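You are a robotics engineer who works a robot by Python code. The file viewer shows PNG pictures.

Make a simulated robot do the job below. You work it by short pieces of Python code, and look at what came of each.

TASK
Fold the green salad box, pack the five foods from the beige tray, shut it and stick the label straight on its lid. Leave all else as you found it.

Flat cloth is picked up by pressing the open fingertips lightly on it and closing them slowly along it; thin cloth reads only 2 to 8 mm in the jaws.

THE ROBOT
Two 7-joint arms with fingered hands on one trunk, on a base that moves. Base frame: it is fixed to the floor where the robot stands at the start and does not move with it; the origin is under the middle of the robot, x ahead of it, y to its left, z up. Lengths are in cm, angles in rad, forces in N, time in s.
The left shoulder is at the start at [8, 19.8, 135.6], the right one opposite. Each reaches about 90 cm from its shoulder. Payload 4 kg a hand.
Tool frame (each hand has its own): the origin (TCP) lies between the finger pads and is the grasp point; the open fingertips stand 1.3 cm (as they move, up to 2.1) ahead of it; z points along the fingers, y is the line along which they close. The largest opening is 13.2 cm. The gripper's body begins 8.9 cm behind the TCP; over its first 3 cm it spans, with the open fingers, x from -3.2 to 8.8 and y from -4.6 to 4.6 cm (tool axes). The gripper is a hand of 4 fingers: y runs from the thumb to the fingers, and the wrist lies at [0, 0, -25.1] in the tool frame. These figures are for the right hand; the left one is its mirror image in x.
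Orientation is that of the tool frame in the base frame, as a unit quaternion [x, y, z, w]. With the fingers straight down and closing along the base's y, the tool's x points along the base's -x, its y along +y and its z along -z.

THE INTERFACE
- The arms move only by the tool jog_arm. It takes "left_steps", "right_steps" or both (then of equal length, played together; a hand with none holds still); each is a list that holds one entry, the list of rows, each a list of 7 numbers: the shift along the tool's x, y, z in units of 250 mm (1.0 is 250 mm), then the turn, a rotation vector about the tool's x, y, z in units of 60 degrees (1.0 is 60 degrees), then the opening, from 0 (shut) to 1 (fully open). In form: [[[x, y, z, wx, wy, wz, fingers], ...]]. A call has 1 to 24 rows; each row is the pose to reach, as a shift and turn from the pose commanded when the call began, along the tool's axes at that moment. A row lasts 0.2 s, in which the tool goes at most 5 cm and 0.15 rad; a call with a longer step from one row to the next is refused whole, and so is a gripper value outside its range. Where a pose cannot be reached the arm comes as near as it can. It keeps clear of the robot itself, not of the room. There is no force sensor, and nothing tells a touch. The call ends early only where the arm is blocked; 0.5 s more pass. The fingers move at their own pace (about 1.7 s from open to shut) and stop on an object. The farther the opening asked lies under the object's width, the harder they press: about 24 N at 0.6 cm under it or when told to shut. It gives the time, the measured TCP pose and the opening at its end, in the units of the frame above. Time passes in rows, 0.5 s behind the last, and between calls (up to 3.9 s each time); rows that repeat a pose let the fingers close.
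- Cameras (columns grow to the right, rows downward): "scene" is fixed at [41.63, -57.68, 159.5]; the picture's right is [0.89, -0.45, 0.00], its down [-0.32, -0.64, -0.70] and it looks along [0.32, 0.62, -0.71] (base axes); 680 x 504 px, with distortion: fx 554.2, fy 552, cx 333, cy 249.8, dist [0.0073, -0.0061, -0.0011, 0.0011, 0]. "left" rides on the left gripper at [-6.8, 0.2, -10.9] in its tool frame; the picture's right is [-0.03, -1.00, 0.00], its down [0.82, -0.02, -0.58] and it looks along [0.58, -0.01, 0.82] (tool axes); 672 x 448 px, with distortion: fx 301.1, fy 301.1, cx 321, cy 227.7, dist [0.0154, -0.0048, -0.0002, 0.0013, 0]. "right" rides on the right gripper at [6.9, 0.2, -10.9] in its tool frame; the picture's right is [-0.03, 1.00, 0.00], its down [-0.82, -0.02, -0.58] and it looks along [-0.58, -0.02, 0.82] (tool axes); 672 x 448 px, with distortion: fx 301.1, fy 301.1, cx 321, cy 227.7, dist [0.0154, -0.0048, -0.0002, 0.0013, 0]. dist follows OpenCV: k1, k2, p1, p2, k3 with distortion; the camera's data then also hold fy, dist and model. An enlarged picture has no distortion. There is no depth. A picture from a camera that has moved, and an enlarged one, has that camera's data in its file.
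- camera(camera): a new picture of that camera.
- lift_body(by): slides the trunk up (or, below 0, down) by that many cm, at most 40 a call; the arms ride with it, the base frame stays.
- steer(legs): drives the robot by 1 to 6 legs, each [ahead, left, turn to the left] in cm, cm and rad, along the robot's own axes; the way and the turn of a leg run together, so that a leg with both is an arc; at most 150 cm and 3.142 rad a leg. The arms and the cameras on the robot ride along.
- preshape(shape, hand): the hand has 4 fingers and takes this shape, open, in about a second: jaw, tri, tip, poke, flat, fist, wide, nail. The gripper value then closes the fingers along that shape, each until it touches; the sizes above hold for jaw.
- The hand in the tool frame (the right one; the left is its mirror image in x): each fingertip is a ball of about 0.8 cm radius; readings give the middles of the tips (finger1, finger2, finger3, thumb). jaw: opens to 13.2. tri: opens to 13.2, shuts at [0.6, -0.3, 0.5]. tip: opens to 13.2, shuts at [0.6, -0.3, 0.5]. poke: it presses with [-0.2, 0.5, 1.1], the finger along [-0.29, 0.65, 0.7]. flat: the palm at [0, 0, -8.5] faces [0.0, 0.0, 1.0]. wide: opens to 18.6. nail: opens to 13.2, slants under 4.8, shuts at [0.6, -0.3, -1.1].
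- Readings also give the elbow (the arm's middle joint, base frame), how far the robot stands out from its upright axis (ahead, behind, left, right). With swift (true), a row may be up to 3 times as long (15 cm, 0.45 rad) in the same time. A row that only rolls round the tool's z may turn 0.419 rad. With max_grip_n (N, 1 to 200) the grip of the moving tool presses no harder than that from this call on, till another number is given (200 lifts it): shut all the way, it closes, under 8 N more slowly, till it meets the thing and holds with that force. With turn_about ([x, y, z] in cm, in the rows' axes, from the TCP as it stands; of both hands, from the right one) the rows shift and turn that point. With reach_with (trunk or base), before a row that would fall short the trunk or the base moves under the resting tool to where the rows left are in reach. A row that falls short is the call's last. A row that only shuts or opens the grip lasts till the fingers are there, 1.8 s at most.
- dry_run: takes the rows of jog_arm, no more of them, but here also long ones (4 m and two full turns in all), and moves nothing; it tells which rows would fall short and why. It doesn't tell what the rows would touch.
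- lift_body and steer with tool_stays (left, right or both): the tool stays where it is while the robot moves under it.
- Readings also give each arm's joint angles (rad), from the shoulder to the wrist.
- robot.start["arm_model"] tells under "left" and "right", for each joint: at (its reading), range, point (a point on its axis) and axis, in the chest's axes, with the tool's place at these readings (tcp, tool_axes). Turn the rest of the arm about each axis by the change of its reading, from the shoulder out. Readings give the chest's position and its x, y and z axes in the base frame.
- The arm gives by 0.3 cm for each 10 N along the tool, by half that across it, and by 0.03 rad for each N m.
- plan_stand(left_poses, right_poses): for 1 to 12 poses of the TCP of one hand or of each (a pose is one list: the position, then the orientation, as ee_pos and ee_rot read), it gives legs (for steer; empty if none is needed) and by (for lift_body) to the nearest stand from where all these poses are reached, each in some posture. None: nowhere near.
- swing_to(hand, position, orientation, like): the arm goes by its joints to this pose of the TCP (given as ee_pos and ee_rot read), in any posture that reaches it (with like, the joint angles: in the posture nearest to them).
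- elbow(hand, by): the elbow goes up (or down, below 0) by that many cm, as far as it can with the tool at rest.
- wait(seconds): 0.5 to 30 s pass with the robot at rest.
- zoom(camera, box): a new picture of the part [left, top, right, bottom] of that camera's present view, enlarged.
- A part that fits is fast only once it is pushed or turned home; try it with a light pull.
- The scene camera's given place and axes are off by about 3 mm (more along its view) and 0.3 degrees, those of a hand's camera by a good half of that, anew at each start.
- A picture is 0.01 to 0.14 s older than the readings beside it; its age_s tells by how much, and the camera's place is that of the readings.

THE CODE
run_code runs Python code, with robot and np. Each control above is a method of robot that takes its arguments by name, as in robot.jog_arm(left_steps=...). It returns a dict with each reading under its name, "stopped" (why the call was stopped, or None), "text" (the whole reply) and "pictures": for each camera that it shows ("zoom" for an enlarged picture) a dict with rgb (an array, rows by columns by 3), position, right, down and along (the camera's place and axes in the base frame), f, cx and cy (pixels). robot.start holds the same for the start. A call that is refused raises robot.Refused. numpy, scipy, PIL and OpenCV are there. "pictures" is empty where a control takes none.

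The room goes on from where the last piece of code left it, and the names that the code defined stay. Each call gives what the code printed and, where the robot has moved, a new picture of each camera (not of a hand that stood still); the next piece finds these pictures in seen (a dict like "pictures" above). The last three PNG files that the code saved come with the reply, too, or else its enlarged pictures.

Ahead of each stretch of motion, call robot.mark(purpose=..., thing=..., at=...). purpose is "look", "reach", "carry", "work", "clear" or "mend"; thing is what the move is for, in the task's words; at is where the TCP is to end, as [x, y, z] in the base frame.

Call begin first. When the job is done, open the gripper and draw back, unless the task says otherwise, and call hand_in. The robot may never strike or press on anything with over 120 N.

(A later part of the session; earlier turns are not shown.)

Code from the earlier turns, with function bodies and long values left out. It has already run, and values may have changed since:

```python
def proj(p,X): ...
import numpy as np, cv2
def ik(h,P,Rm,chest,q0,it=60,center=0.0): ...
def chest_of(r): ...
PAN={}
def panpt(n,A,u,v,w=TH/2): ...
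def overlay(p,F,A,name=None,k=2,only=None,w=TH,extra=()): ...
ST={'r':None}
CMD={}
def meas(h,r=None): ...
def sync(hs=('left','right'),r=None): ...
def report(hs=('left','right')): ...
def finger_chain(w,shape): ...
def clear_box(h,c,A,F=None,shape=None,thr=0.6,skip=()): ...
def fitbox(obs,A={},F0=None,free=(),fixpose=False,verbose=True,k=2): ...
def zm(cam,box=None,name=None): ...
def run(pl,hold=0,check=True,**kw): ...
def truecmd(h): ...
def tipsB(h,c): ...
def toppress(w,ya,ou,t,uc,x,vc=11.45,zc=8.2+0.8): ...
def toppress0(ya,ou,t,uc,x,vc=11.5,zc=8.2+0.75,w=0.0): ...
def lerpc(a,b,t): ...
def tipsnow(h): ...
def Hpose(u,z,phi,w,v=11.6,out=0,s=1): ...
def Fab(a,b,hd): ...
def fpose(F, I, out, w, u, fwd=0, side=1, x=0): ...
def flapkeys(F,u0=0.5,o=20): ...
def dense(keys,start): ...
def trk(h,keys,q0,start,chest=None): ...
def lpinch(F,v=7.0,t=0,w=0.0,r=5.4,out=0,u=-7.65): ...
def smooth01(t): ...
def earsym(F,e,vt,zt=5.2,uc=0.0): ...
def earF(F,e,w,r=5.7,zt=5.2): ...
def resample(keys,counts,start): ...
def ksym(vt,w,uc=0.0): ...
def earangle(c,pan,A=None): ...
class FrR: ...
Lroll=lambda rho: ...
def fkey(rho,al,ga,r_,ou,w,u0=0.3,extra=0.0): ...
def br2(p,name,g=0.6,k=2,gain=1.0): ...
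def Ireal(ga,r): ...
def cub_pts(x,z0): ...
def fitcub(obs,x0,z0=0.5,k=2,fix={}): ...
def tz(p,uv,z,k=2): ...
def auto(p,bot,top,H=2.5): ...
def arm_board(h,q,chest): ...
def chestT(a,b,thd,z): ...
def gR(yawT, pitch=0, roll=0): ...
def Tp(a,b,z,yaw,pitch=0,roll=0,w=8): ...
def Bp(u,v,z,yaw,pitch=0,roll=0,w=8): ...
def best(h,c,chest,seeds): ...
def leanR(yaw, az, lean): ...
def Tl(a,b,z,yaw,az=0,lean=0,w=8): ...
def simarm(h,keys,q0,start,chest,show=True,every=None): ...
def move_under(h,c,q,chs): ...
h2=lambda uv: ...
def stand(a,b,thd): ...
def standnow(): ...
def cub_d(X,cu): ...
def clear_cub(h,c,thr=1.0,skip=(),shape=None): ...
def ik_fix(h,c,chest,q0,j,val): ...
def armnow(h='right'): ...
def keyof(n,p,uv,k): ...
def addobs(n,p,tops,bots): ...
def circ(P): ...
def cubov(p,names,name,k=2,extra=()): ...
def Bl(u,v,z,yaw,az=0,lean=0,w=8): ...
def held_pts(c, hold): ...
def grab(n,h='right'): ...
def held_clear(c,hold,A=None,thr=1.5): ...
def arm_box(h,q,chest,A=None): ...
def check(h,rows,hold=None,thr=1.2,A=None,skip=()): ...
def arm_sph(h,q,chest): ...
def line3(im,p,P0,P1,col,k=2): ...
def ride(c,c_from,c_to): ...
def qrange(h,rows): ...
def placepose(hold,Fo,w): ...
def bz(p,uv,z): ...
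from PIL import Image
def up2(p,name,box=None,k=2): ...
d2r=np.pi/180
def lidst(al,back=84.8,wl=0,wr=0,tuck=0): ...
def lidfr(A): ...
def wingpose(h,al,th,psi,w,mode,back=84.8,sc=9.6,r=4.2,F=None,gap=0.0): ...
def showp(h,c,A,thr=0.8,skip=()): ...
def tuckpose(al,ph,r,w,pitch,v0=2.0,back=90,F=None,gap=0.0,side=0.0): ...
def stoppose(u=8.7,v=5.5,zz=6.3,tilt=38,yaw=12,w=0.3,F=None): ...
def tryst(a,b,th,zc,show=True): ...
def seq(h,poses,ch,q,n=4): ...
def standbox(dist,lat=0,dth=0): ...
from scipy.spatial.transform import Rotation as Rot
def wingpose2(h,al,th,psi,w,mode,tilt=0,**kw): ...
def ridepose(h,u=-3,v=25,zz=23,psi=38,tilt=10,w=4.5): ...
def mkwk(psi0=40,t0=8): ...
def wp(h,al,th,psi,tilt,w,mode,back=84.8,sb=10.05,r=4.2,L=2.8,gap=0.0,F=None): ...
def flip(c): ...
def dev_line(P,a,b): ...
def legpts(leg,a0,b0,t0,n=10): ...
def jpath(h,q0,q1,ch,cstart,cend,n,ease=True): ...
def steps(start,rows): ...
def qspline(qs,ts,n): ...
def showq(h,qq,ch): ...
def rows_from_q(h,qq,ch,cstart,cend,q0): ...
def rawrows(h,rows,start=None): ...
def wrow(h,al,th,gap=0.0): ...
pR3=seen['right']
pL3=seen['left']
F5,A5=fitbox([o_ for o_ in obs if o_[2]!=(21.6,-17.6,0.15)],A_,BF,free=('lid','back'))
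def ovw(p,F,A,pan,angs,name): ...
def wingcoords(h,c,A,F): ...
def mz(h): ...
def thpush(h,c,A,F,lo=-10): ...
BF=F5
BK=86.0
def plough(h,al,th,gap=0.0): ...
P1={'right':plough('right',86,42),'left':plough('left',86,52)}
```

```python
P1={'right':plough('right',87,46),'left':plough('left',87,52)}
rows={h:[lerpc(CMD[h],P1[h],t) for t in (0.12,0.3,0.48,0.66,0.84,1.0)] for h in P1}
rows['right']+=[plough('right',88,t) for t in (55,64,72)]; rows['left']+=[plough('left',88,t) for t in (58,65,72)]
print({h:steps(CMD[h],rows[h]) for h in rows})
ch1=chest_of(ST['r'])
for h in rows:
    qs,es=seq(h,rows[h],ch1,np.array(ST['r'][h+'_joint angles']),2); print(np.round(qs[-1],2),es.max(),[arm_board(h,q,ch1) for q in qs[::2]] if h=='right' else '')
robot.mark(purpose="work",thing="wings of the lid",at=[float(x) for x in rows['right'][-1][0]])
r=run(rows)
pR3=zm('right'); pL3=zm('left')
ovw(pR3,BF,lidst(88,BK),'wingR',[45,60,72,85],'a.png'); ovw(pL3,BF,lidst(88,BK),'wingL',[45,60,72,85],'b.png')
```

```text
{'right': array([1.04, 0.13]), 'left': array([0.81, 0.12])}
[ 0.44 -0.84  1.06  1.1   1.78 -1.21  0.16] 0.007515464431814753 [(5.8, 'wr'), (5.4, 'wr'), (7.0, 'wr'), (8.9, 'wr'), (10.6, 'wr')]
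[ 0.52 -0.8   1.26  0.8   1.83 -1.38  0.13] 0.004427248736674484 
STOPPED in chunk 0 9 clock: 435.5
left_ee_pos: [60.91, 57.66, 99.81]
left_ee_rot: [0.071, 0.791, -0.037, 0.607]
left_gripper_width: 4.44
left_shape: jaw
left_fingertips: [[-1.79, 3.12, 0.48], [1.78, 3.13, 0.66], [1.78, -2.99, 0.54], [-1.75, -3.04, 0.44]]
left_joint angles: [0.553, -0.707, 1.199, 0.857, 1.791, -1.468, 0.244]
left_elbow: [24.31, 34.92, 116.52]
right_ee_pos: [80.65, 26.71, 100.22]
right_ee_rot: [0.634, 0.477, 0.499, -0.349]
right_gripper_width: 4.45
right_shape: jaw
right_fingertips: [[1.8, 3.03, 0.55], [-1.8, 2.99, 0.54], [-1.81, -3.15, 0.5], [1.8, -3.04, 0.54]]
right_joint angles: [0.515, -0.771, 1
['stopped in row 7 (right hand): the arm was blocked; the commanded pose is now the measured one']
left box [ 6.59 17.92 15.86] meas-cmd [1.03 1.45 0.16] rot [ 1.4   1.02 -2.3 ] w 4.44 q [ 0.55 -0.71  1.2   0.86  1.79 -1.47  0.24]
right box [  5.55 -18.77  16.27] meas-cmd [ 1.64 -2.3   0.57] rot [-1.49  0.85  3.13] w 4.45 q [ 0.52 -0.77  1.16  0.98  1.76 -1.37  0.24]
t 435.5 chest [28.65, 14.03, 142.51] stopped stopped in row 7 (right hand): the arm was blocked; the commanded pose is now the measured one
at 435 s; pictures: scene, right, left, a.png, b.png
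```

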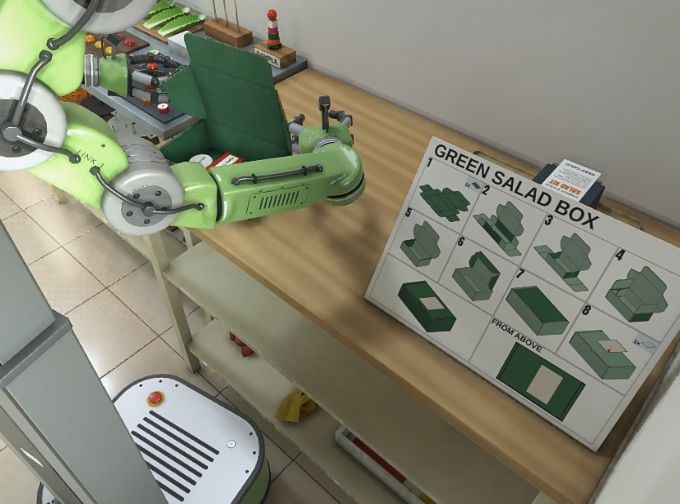

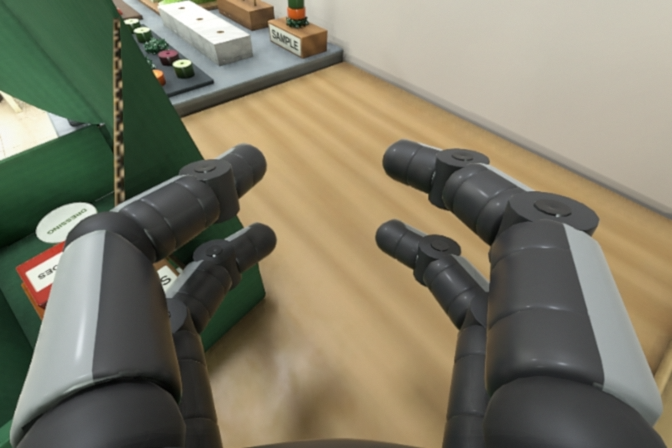

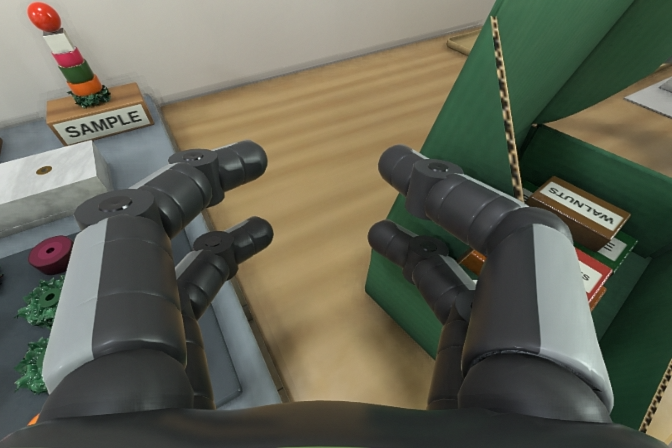

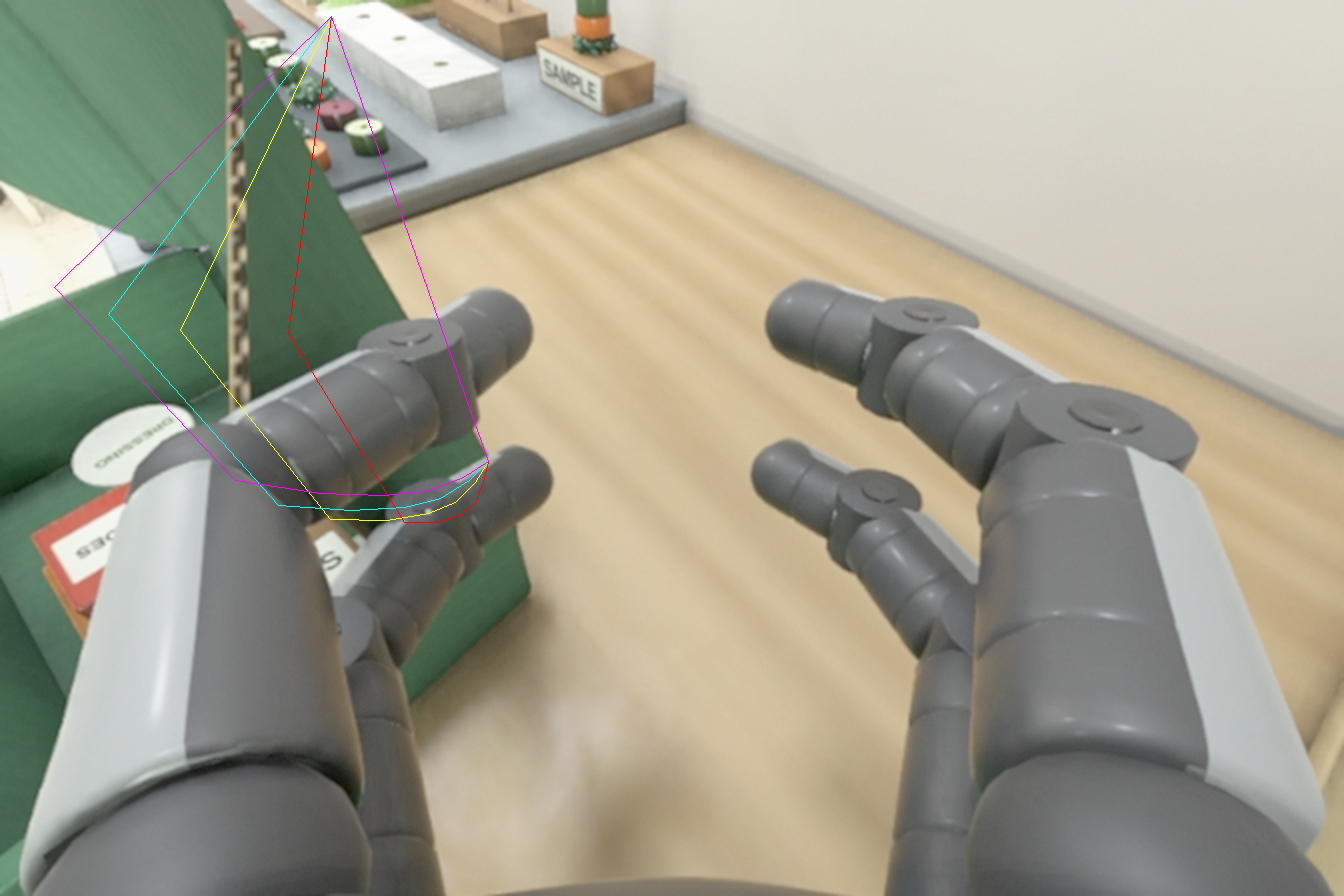

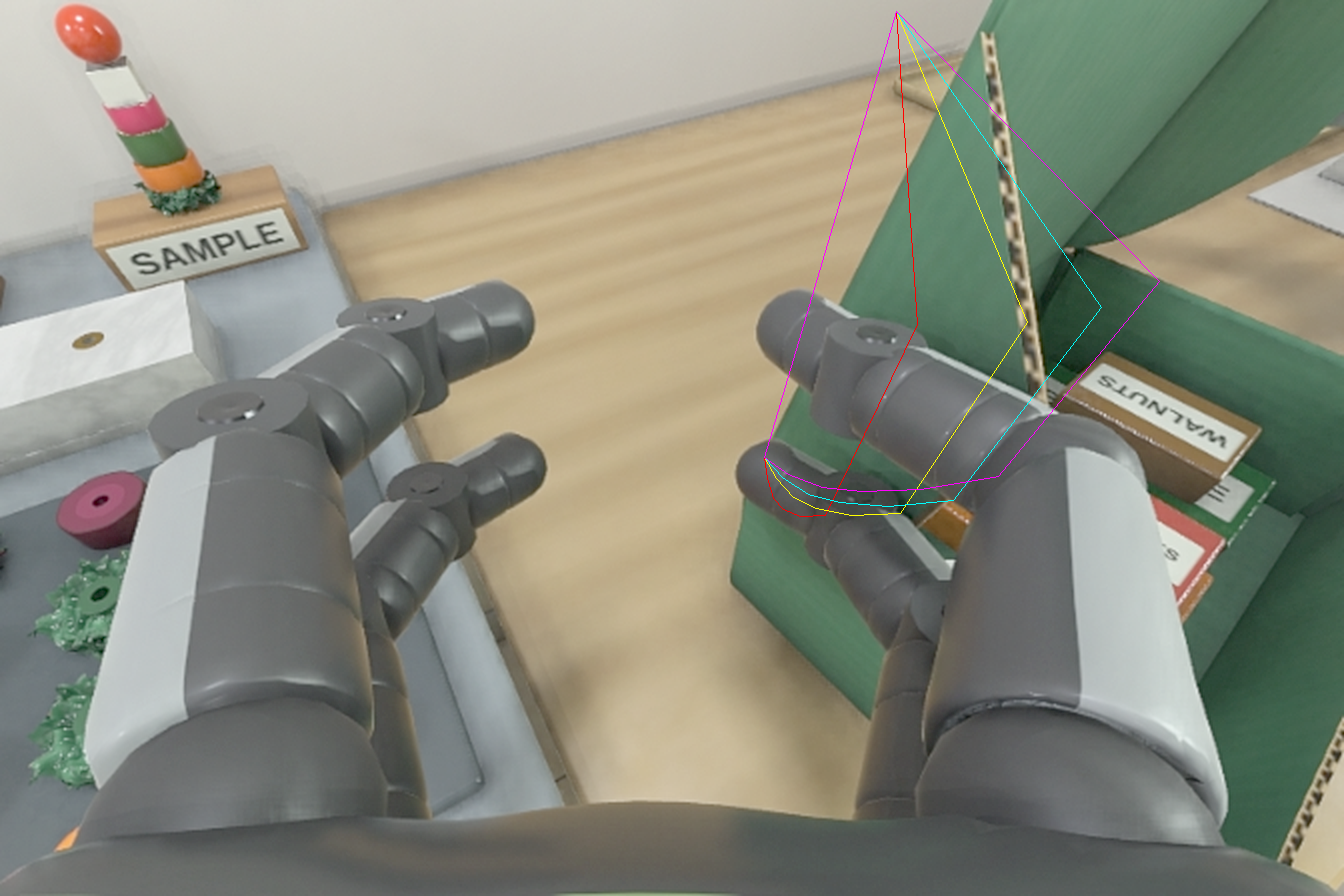

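```python
for h in ('left','right'): CMD[h]=truecmd(h)
obs=[(pR3,'wingR',(29.3,-11.3,0.15),(233,40)),(pR3,'base',(7.8,-12.22,0),(529,594)),(pR3,'back',(15.1,11.0,0.3),(212,252)),
(pL3,'wingL',(29.3,11.3,0.15),(987,35)),(pL3,'base',(7.8,12.22,0),(732,580)),(pL3,'back',(15.1,-11.0,0.3),(1068,252))]
A_=dict(A5); A_.update(wingR=42,wingL=50)
F6,A6=fitbox(obs,A_,BF,free=('lid',)); print(BF.inv(F6.o),(F6.th-BF.th)/d2r)
ovw(pR3,F6,A6,'wingR',[35,45,55],'a.png'); ovw(pL3,F6,A6,'wingL',[35,45,55],'b.png')
for h in ('right','left'): print(h,thpush(h,mz(h),A6,F6),np.round(F6.inv(CMD[h][0]),2),CMD[h][2])
ch1=chest_of(ST['r'])
for psi,tl in ((52,15),(52,28),(45,15),(45,25),(40,15),(40,25)):
    out_=[]
    for h in ('right','left'):
        q=np.array(ST['r'][h+'_joint angles'])
        for al,th in ((84,55),(90,75)):
            c=wp(h,al,th,psi,tl,4.5,'edge',back=BK,sb=9.4,L=3.5,F=F6); q,e,er=ik(h,c[0],c[1],ch1,q); out_.append(round(q[1],2))
    print(psi,tl,out_)
```

```text
pose [64.24 38.49 84.15] 30.46 deg in old frame [-0.28 -0.12  0.  ] {'lid': np.float64(11.6)} res [0.51 0.09 0.18 0.29 0.05 0.2 ]
[-0.28 -0.12  0.  ] -0.8213981400947505
right (45, 'mid-') [  8.12 -18.63  15.89] 4.5
left (52, 'mid-') [ 6.86 18.24 15.81] 4.5
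52 15 [np.float64(-0.82), np.float64(-0.91), np.float64(-0.68), np.float64(-0.77)]
52 28 [np.float64(-0.97), np.float64(-1.03), np.float64(-0.82), np.float64(-0.88)]
45 15 [np.float64(-0.73), np.float64(-0.8), np.float64(-0.57), np.float64(-0.66)]
45 25 [np.float64(-0.84), np.float64(-0.89), np.float64(-0.68), np.float64(-0.74)]
40 15 [np.float64(-0.66), np.float64(-0.72), np.float64(-0.49), np.float64(-0.57)]
40 25 [np.float64(-0.77), np.float64(-0.81), np.float64(-0.6), np.float64(-0.65)]
at 435 s; pictures: scene, a.png, b.png
```

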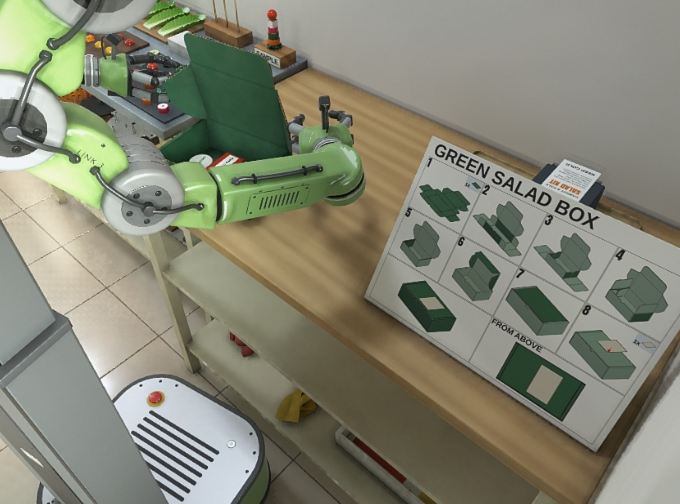

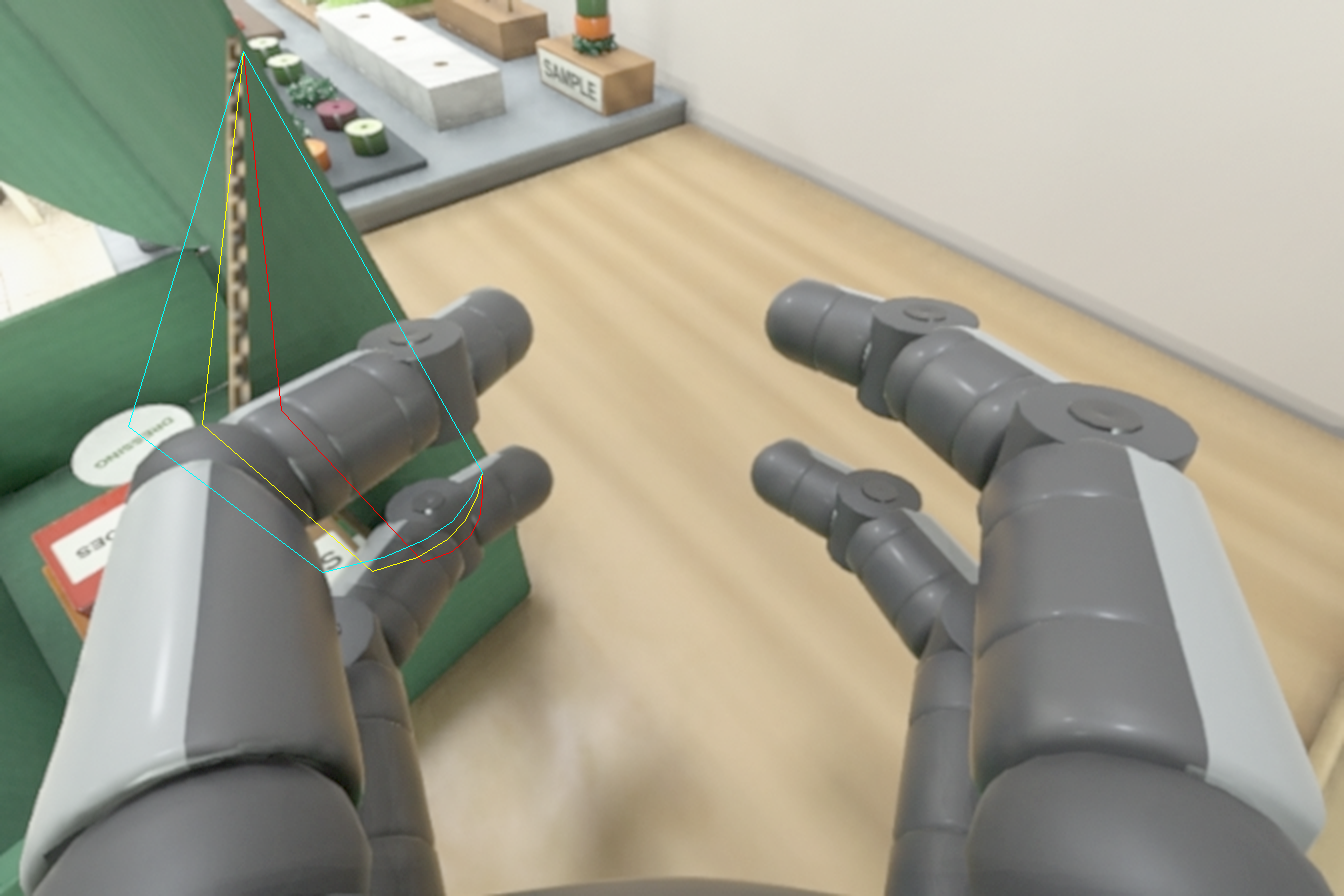

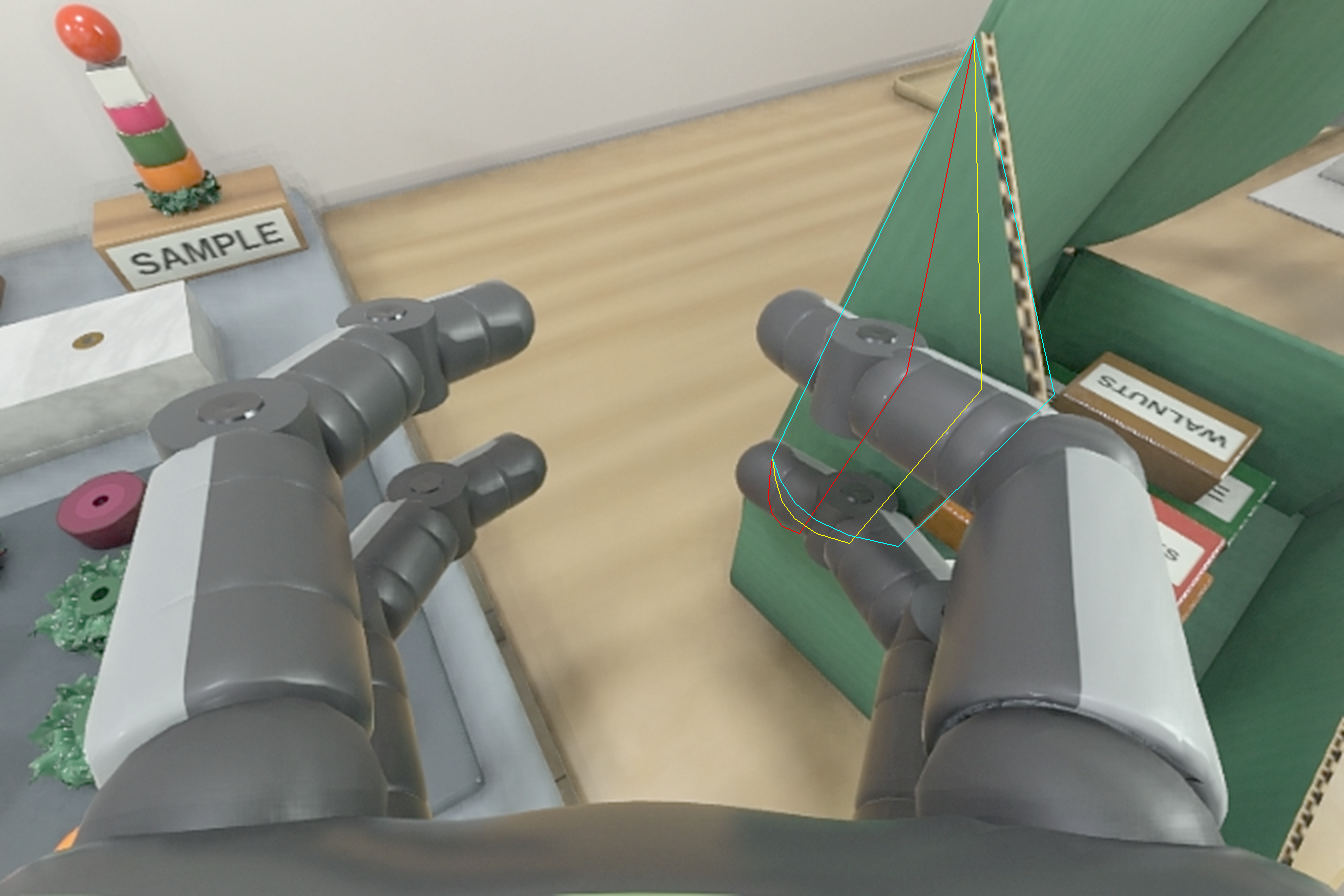

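```python
BF=F6
def edgept(h,al,th,s_=10.5,back=BK):
    H,s,d=lidfr(lidst(al,back)); sg=-1 if h=='right' else 1; o=np.array([0,sg,0.])
    return BF.o+BF.R@(H+s*s_+o*11+6.6*(o*np.cos(th*d2r)+d*np.sin(th*d2r)))
rows={}
for h,t0_,t1_ in (('right',43,20),('left',52,26)):
    c=CMD[h]; sg=-1 if h=='right' else 1; ov=BF.R[:,1]*sg; e0=edgept(h,82,t0_)
    rr=[(c[0]+edgept(h,82+3*t,t0_+(t1_-t0_)*t)-e0,c[1],4.5) for t in (0.35,0.7,1.0)]
    rr+=[(rr[-1][0]+ov*g,c[1],4.5) for g in (1.2,2.2)]
    rows[h]=rr; print(h,[np.round(BF.inv(x[0]),2).tolist() for x in rr])
    for dx in (0,2.5,5):
        cc=(rr[-1][0]-np.array([np.cos(32.7*d2r),np.sin(32.7*d2r),0])*dx,c[1],4.5); print('   ',dx,clear_box(h,cc,lidst(86,BK,26,20),BF,thr=4))
qs,es=seq('right',rows['right'],ch1,np.array(ST['r']['right_joint angles']),2); print(np.round(qs[:,1],2),[arm_board('right',q,ch1) for q in qs])
```

```text
right [[9.01, -19.21, 16.08], [9.98, -19.69, 16.26], [10.87, -20.0, 16.38], [10.87, -21.2, 16.38], [10.87, -22.2, 16.38]]
    0 {'wingR': (2.0, 'mid-')}
    2.5 {'wingR': (1.52, 'dist-')}
    5 {'wingR': (1.4, 'tip-')}
left [[7.75, 19.01, 16.02], [8.74, 19.66, 16.21], [9.68, 20.11, 16.35], [9.68, 21.31, 16.35], [9.68, 22.31, 16.35]]
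    0 {'wingL': (2.06, 'mid-')}
    2.5 {'wingL': (1.51, 'dist-')}
    5 {'wingL': (1.5, 'tip-')}
[-0.73 -0.69 -0.65 -0.63 -0.61] [(6.3, 'wr'), (5.5, 'wr'), (4.8, 'wr'), (4.0, 'wr'), (3.3, 'wr')]
at 435 s; pictures: none, as the robot has not moved
```

```python
robot.mark(purpose="mend",thing="wings of the lid",at=[float(x) for x in rows['right'][-1][0]])
r=run(rows)
if r['stopped'] is None:
    r=robot.steer(legs=[[-5.0,0,0]]); sync(r=r); print(r['stopped']); standnow(); report()
pR3=zm('right'); pL3=zm('left')
ovw(pR3,BF,lidst(86,BK),'wingR',[15,25,35],'a.png'); ovw(pL3,BF,lidst(86,BK),'wingL',[25,35,45],'b.png')
```

```text
left box [ 9.7  21.72 16.6 ] meas-cmd [ 0.02 -0.11  0.05] rot [-0.07  0.18 -0.22] w 4.5 q [ 0.61 -0.52  1.15  0.74  1.8  -1.54  0.29]
right box [  8.13 -22.58  16.51] meas-cmd [ 0.13  0.09 -0.07] rot [0.04 0.14 0.19] w 4.39 q [ 0.58 -0.61  1.13  0.87  1.77 -1.45  0.29]
t 436.9 chest [28.64, 14.05, 142.51] stopped None
None
stand [-33.33 -34.28] 11.7 chest z 142.47 R shoulder [-22.2 -52.3  58.5] L shoulder [-30.3 -13.4  58.5]
left box [ 4.16 21.92 16.8 ] meas-cmd [0. 0. 0.] rot [0. 0. 0.] w 4.5 q [ 0.61 -0.52  1.15  0.74  1.8  -1.54  0.29]
right box [  2.6  -22.38  16.79] meas-cmd [0. 0. 0.] rot [0. 0. 0.] w 4.39 q [ 0.58 -0.61  1.13  0.88  1.77 -1.45  0.28]
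t 438.5 chest [23.97, 10.94, 142.47] stopped None
at 438 s; pictures: scene, right, left, a.png, b.png
```

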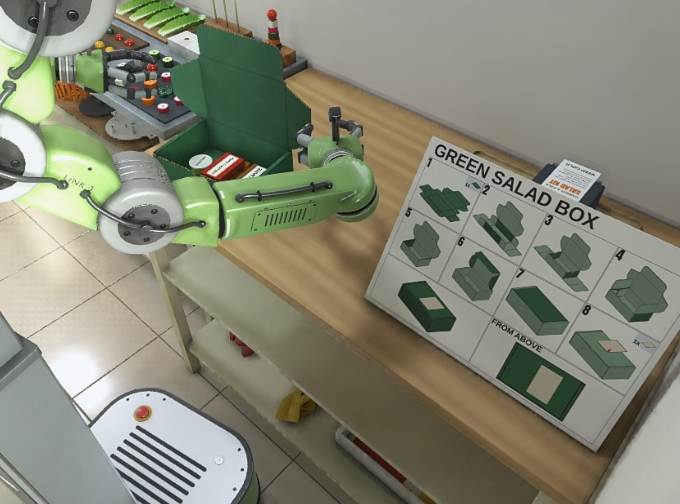

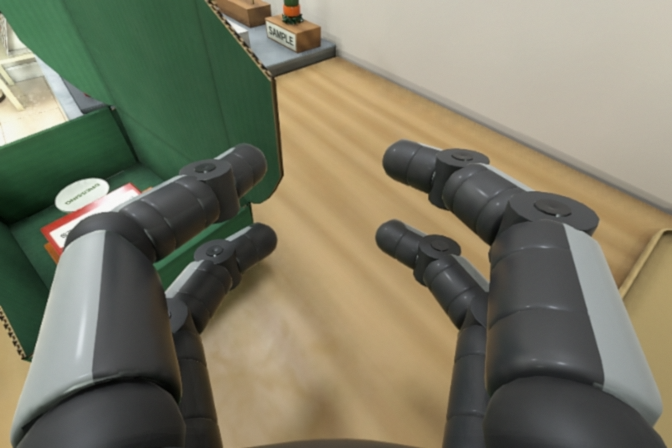

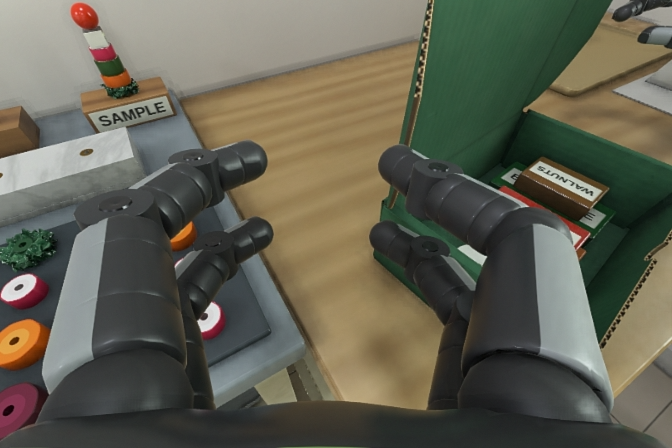

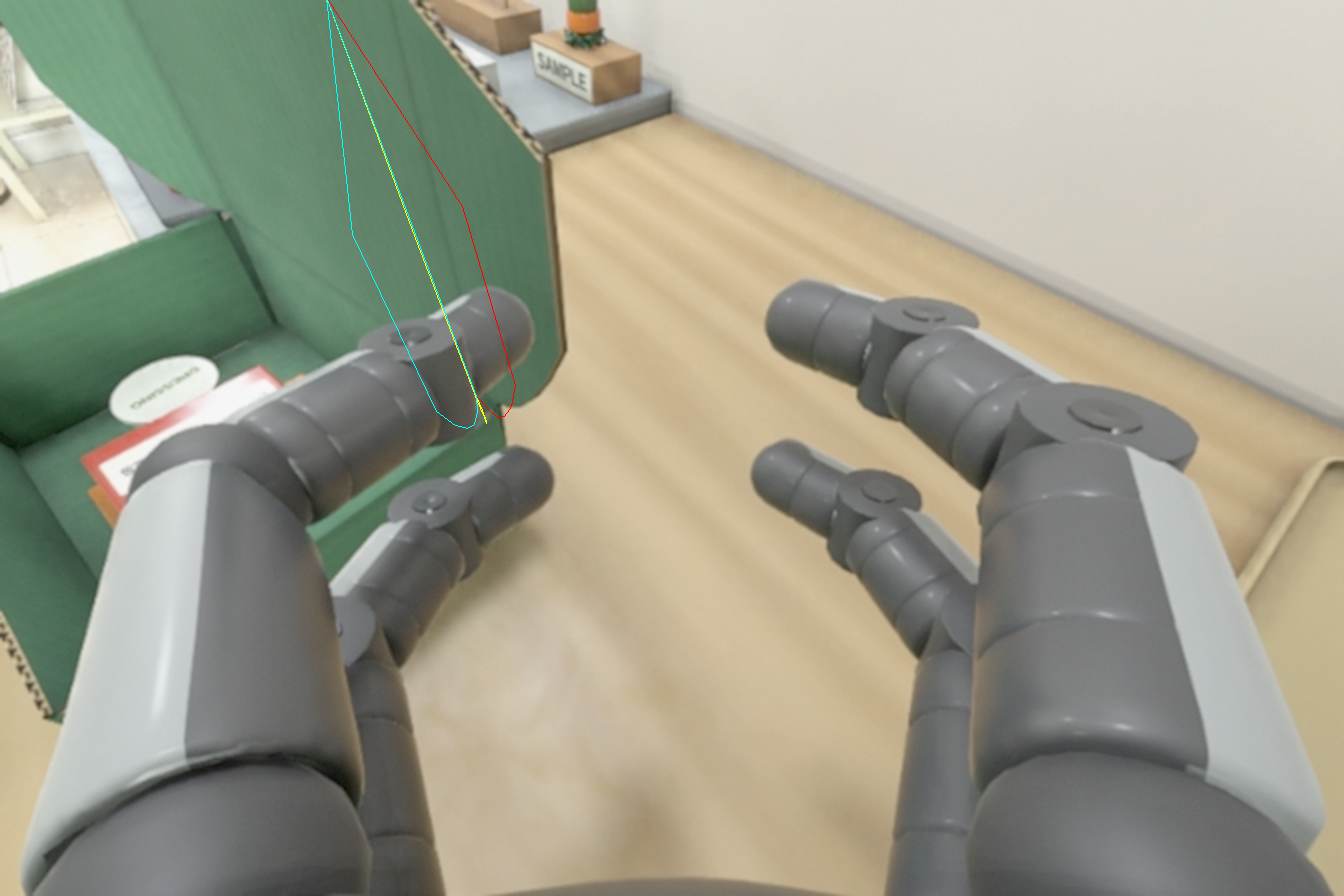

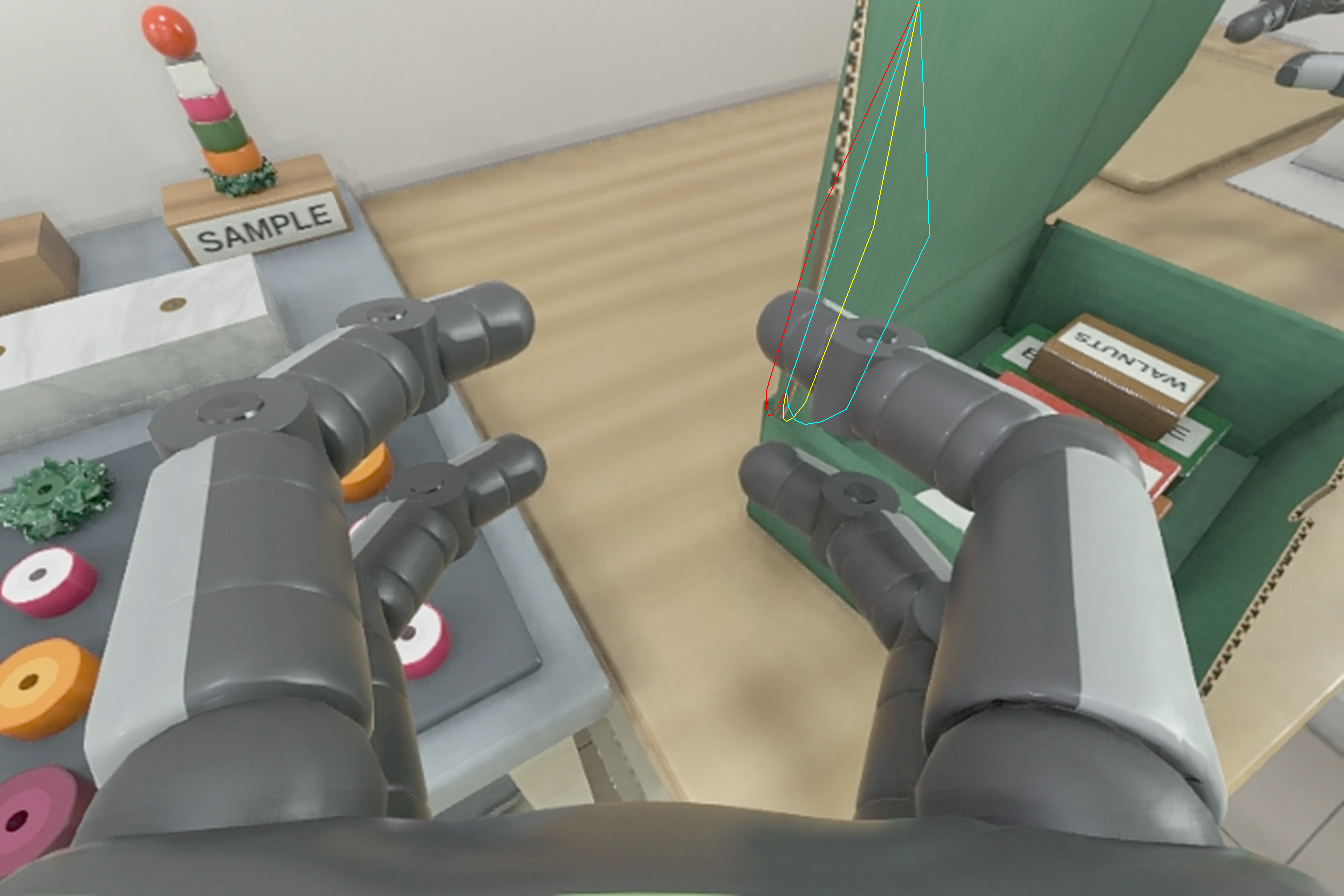

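```python
obs=[(pR3,'wingR',(27.1,-17.6,0.15),(547,156)),(pR3,'wingR',(21.6,-17.6,0.15),(564,350)),(pR3,'back',(15.1,11.3,0.3),(224,214)),(pR3,'front',(-15.1,-11.83,0.15),(52,718)),(pR3,'back',(15.1,-11.83,0.15),(503,411)),
(pL3,'wingL',(27.1,17.6,0.15),(836,200)),(pL3,'base',(7.8,12.22,0),(748,513)),(pL3,'back',(15.1,-11.5,0.3),(1053,221)),(pL3,'front',(-14.1,0,0.3),(1292,516)),(pL3,'wingR',(21.6,-17.6,0.15),(1184,72)),(pL3,'back',(15.1,11.83,0.15),(768,400))]
A_=lidst(95,BK,35,12)
F7,A7=fitbox(obs,A_,BF,free=('lid','back','wingL','wingR')); print(BF.inv(F7.o),(F7.th-BF.th)/d2r)
overlay(pR3,F7,A7,'a.png',only=['wingR','wingL','lid','front','sideR','back']); overlay(pL3,F7,A7,'b.png',only=['wingR','wingL','lid','front','sideL','back'])
```

```text
pose [64.38 38.55 84.15] 30.97 deg in old frame [ 0.15 -0.02  0.  ] {'lid': np.float64(1.9), 'back': np.float64(87.0), 'wingL': np.float64(34.0), 'wingR': np.float64(6.5)} res [0.26 0.16 0.53 0.31 0.49 0.14 0.03 0.1  0.34 0.17 0.31]
[ 0.15 -0.02  0.  ] 0.5101577725316923
at 438 s; pictures: a.png, b.png
```

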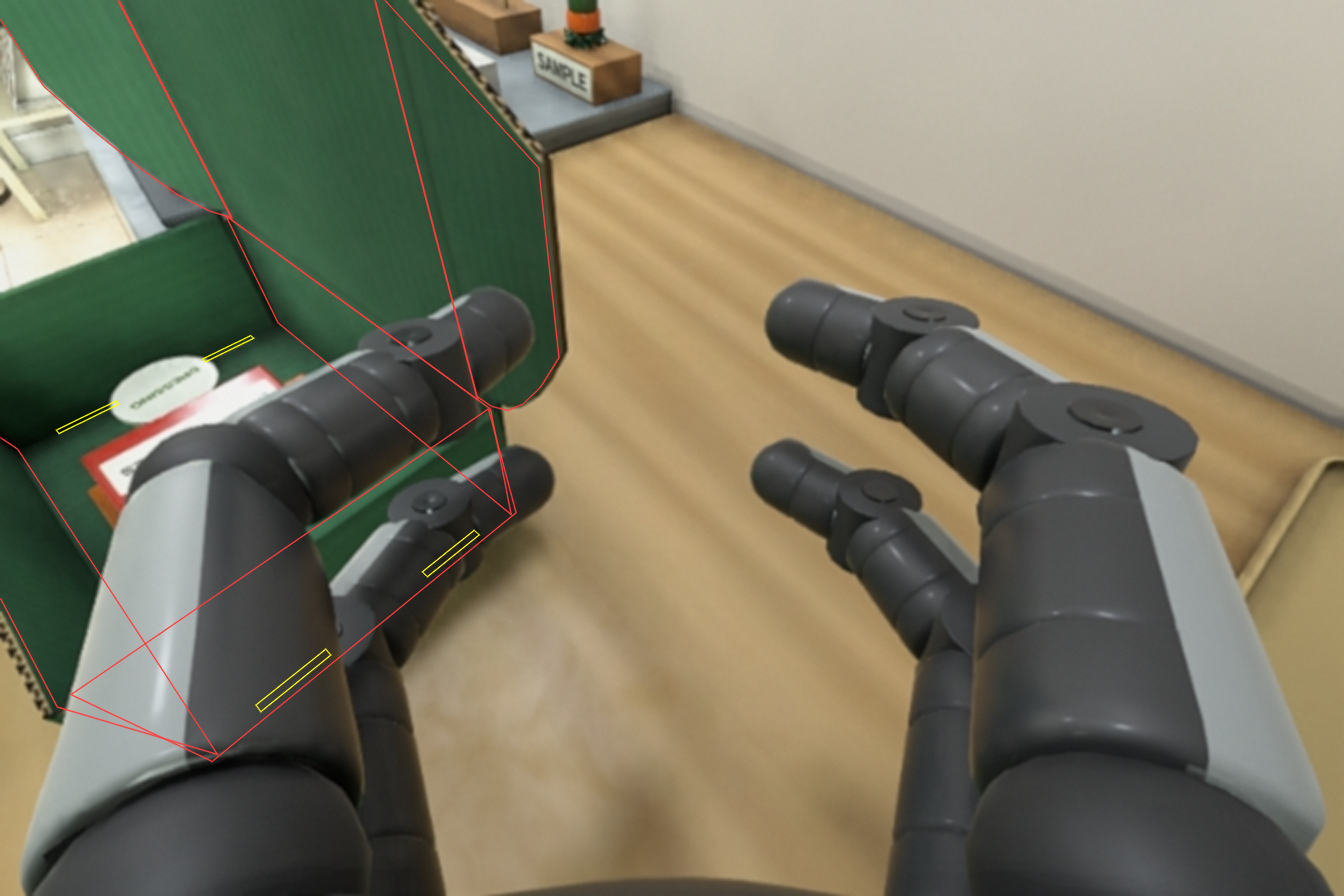

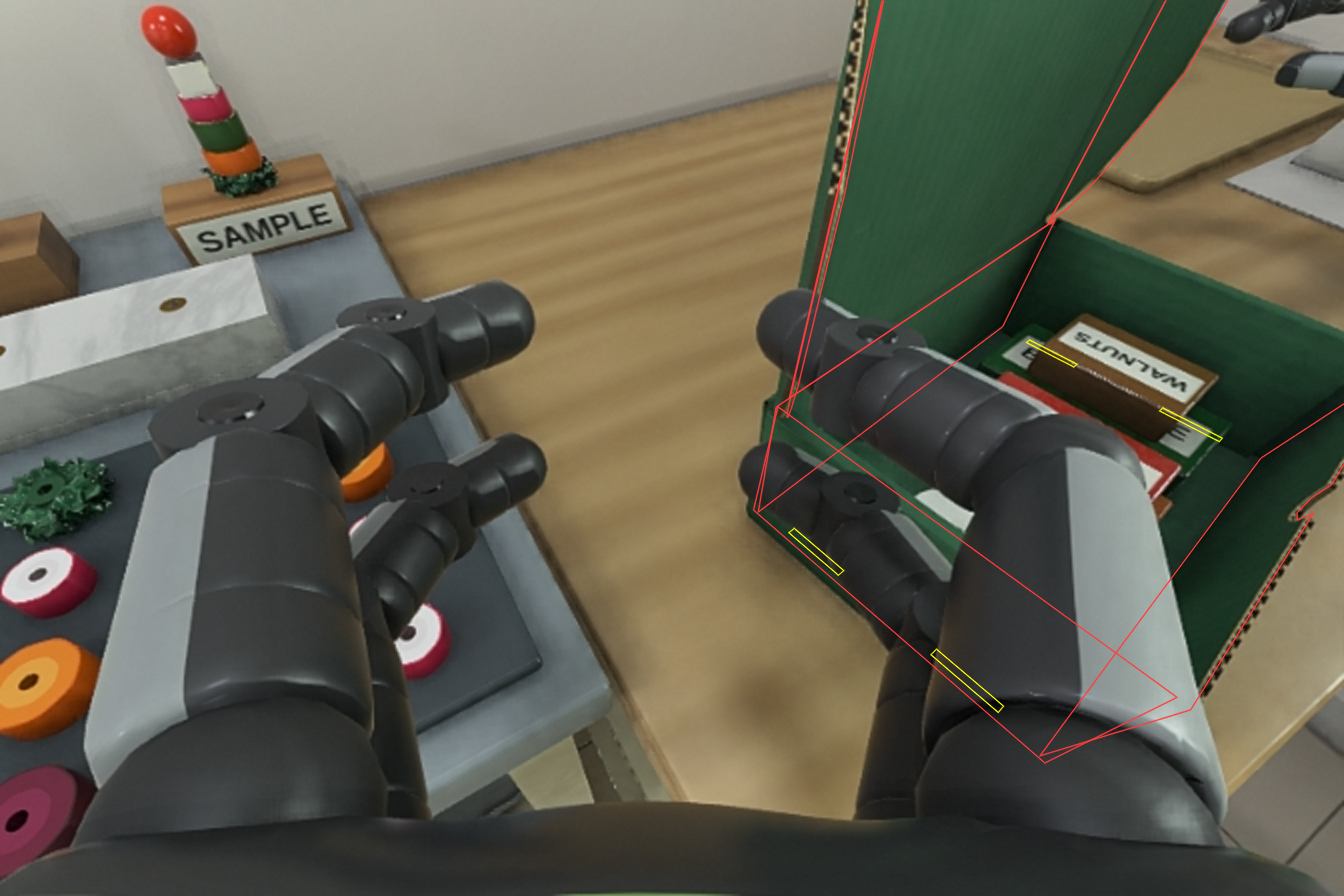

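```python
BF=F7; BK=86.5
ch1=chest_of(ST['r'])
def plough(h,al,th,gap=0.0,psi=None):
    ps=psi if psi is not None else np.interp(th,[35,78],[53,49])
    return wp(h,al,th,ps,13,4.5,'edge',back=BK,sb=9.7,L=2.9,gap=gap)
thR=[7,13,21,30,39,48,57,66,75]; thL=[34,43,51,58,64,68,71,73,75]
gR_=[-0.2,-0.2,-0.15,-0.1,0,0,0,0,0]
rows={}
for h,ths,gs in (('right',thR,gR_),('left',thL,[0]*9)):
    pre=plough(h,92.5,ths[0],1.3)
    rows[h]=[lerpc(CMD[h],pre,t) for t in (0.2,0.55,0.85)]+[plough(h,92.5,ths[0],1.0),plough(h,92.5,ths[0],0.3)]+[plough(h,92.5,t,g) for t,g in zip(ths,gs)]
    print(h,steps(CMD[h],rows[h]),[clear_box(h,c,A7,BF,thr=2) for c in rows[h][:6]])
    qs,es=seq(h,rows[h],ch1,np.array(ST['r'][h+'_joint angles']),2); print(np.round(qs[:,1],2),es.max(),[arm_board(h,q,ch1) for q in qs[::2]] if h=='right' else '')
```

```text
right [2.51 0.03] [{'wingR': (1.9, 'tip-')}, {'wingR': (0.81, 'tip-')}, {'wingR': (1.05, 'mid-')}, {'wingR': (0.93, 'mid-')}, {'wingR': (0.24, 'mid-')}, {'wingR': (-0.25, 'mid-')}]
[-0.57 -0.49 -0.41 -0.38 -0.4  -0.41 -0.44 -0.48 -0.53 -0.57 -0.59 -0.62 -0.64 -0.65] 0.005271325642409524 [(6.0, 'wr'), (3.8, 'wr'), (4.2, 'wr'), (5.1, 'wr'), (6.6, 'wr'), (7.9, 'wr'), (9.2, 'wr')]
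left [1.83 0.03] [{'wingL': (1.52, 'tip-')}, {'wingL': (1.32, 'dist-')}, {'wingL': (1.28, 'mid-')}, {'wingL': (0.99, 'mid-')}, {'wingL': (0.29, 'mid-')}, {'wingL': (-0.0, 'mid-')}]
[-0.48 -0.43 -0.38 -0.36 -0.39 -0.4  -0.43 -0.46 -0.48 -0.5  -0.51 -0.51 -0.52 -0.52] 0.010994526121806847
at 438 s; pictures: none, as the robot has not moved
```

```python
robot.mark(purpose="work",thing="wings of the lid",at=[float(x) for x in rows['right'][-1][0]])
r=run(rows)
pR3=zm('right'); pL3=zm('left')
ovw(pR3,BF,lidst(92.5,BK),'wingR',[55,65,75,85],'a.png'); ovw(pL3,BF,lidst(92.5,BK),'wingL',[55,65,75,85],'b.png')
```

```text
left box [ 6.51 15.83 15.77] meas-cmd [ 0.44  0.12 -0.15] rot [0.05 0.14 0.03] w 4.44 q [ 0.42 -0.53  1.13  0.76  1.76 -1.35  0.29]
right box [  4.78 -16.38  15.81] meas-cmd [ 0.48 -0.27 -0.11] rot [ 0.19 -0.01  0.17] w 4.39 q [ 0.37 -0.65  1.1   0.92  1.72 -1.21  0.29]
t 441.6 chest [24.47, 11.36, 142.48] stopped None
at 442 s; pictures: scene, right, left, a.png, b.png
```

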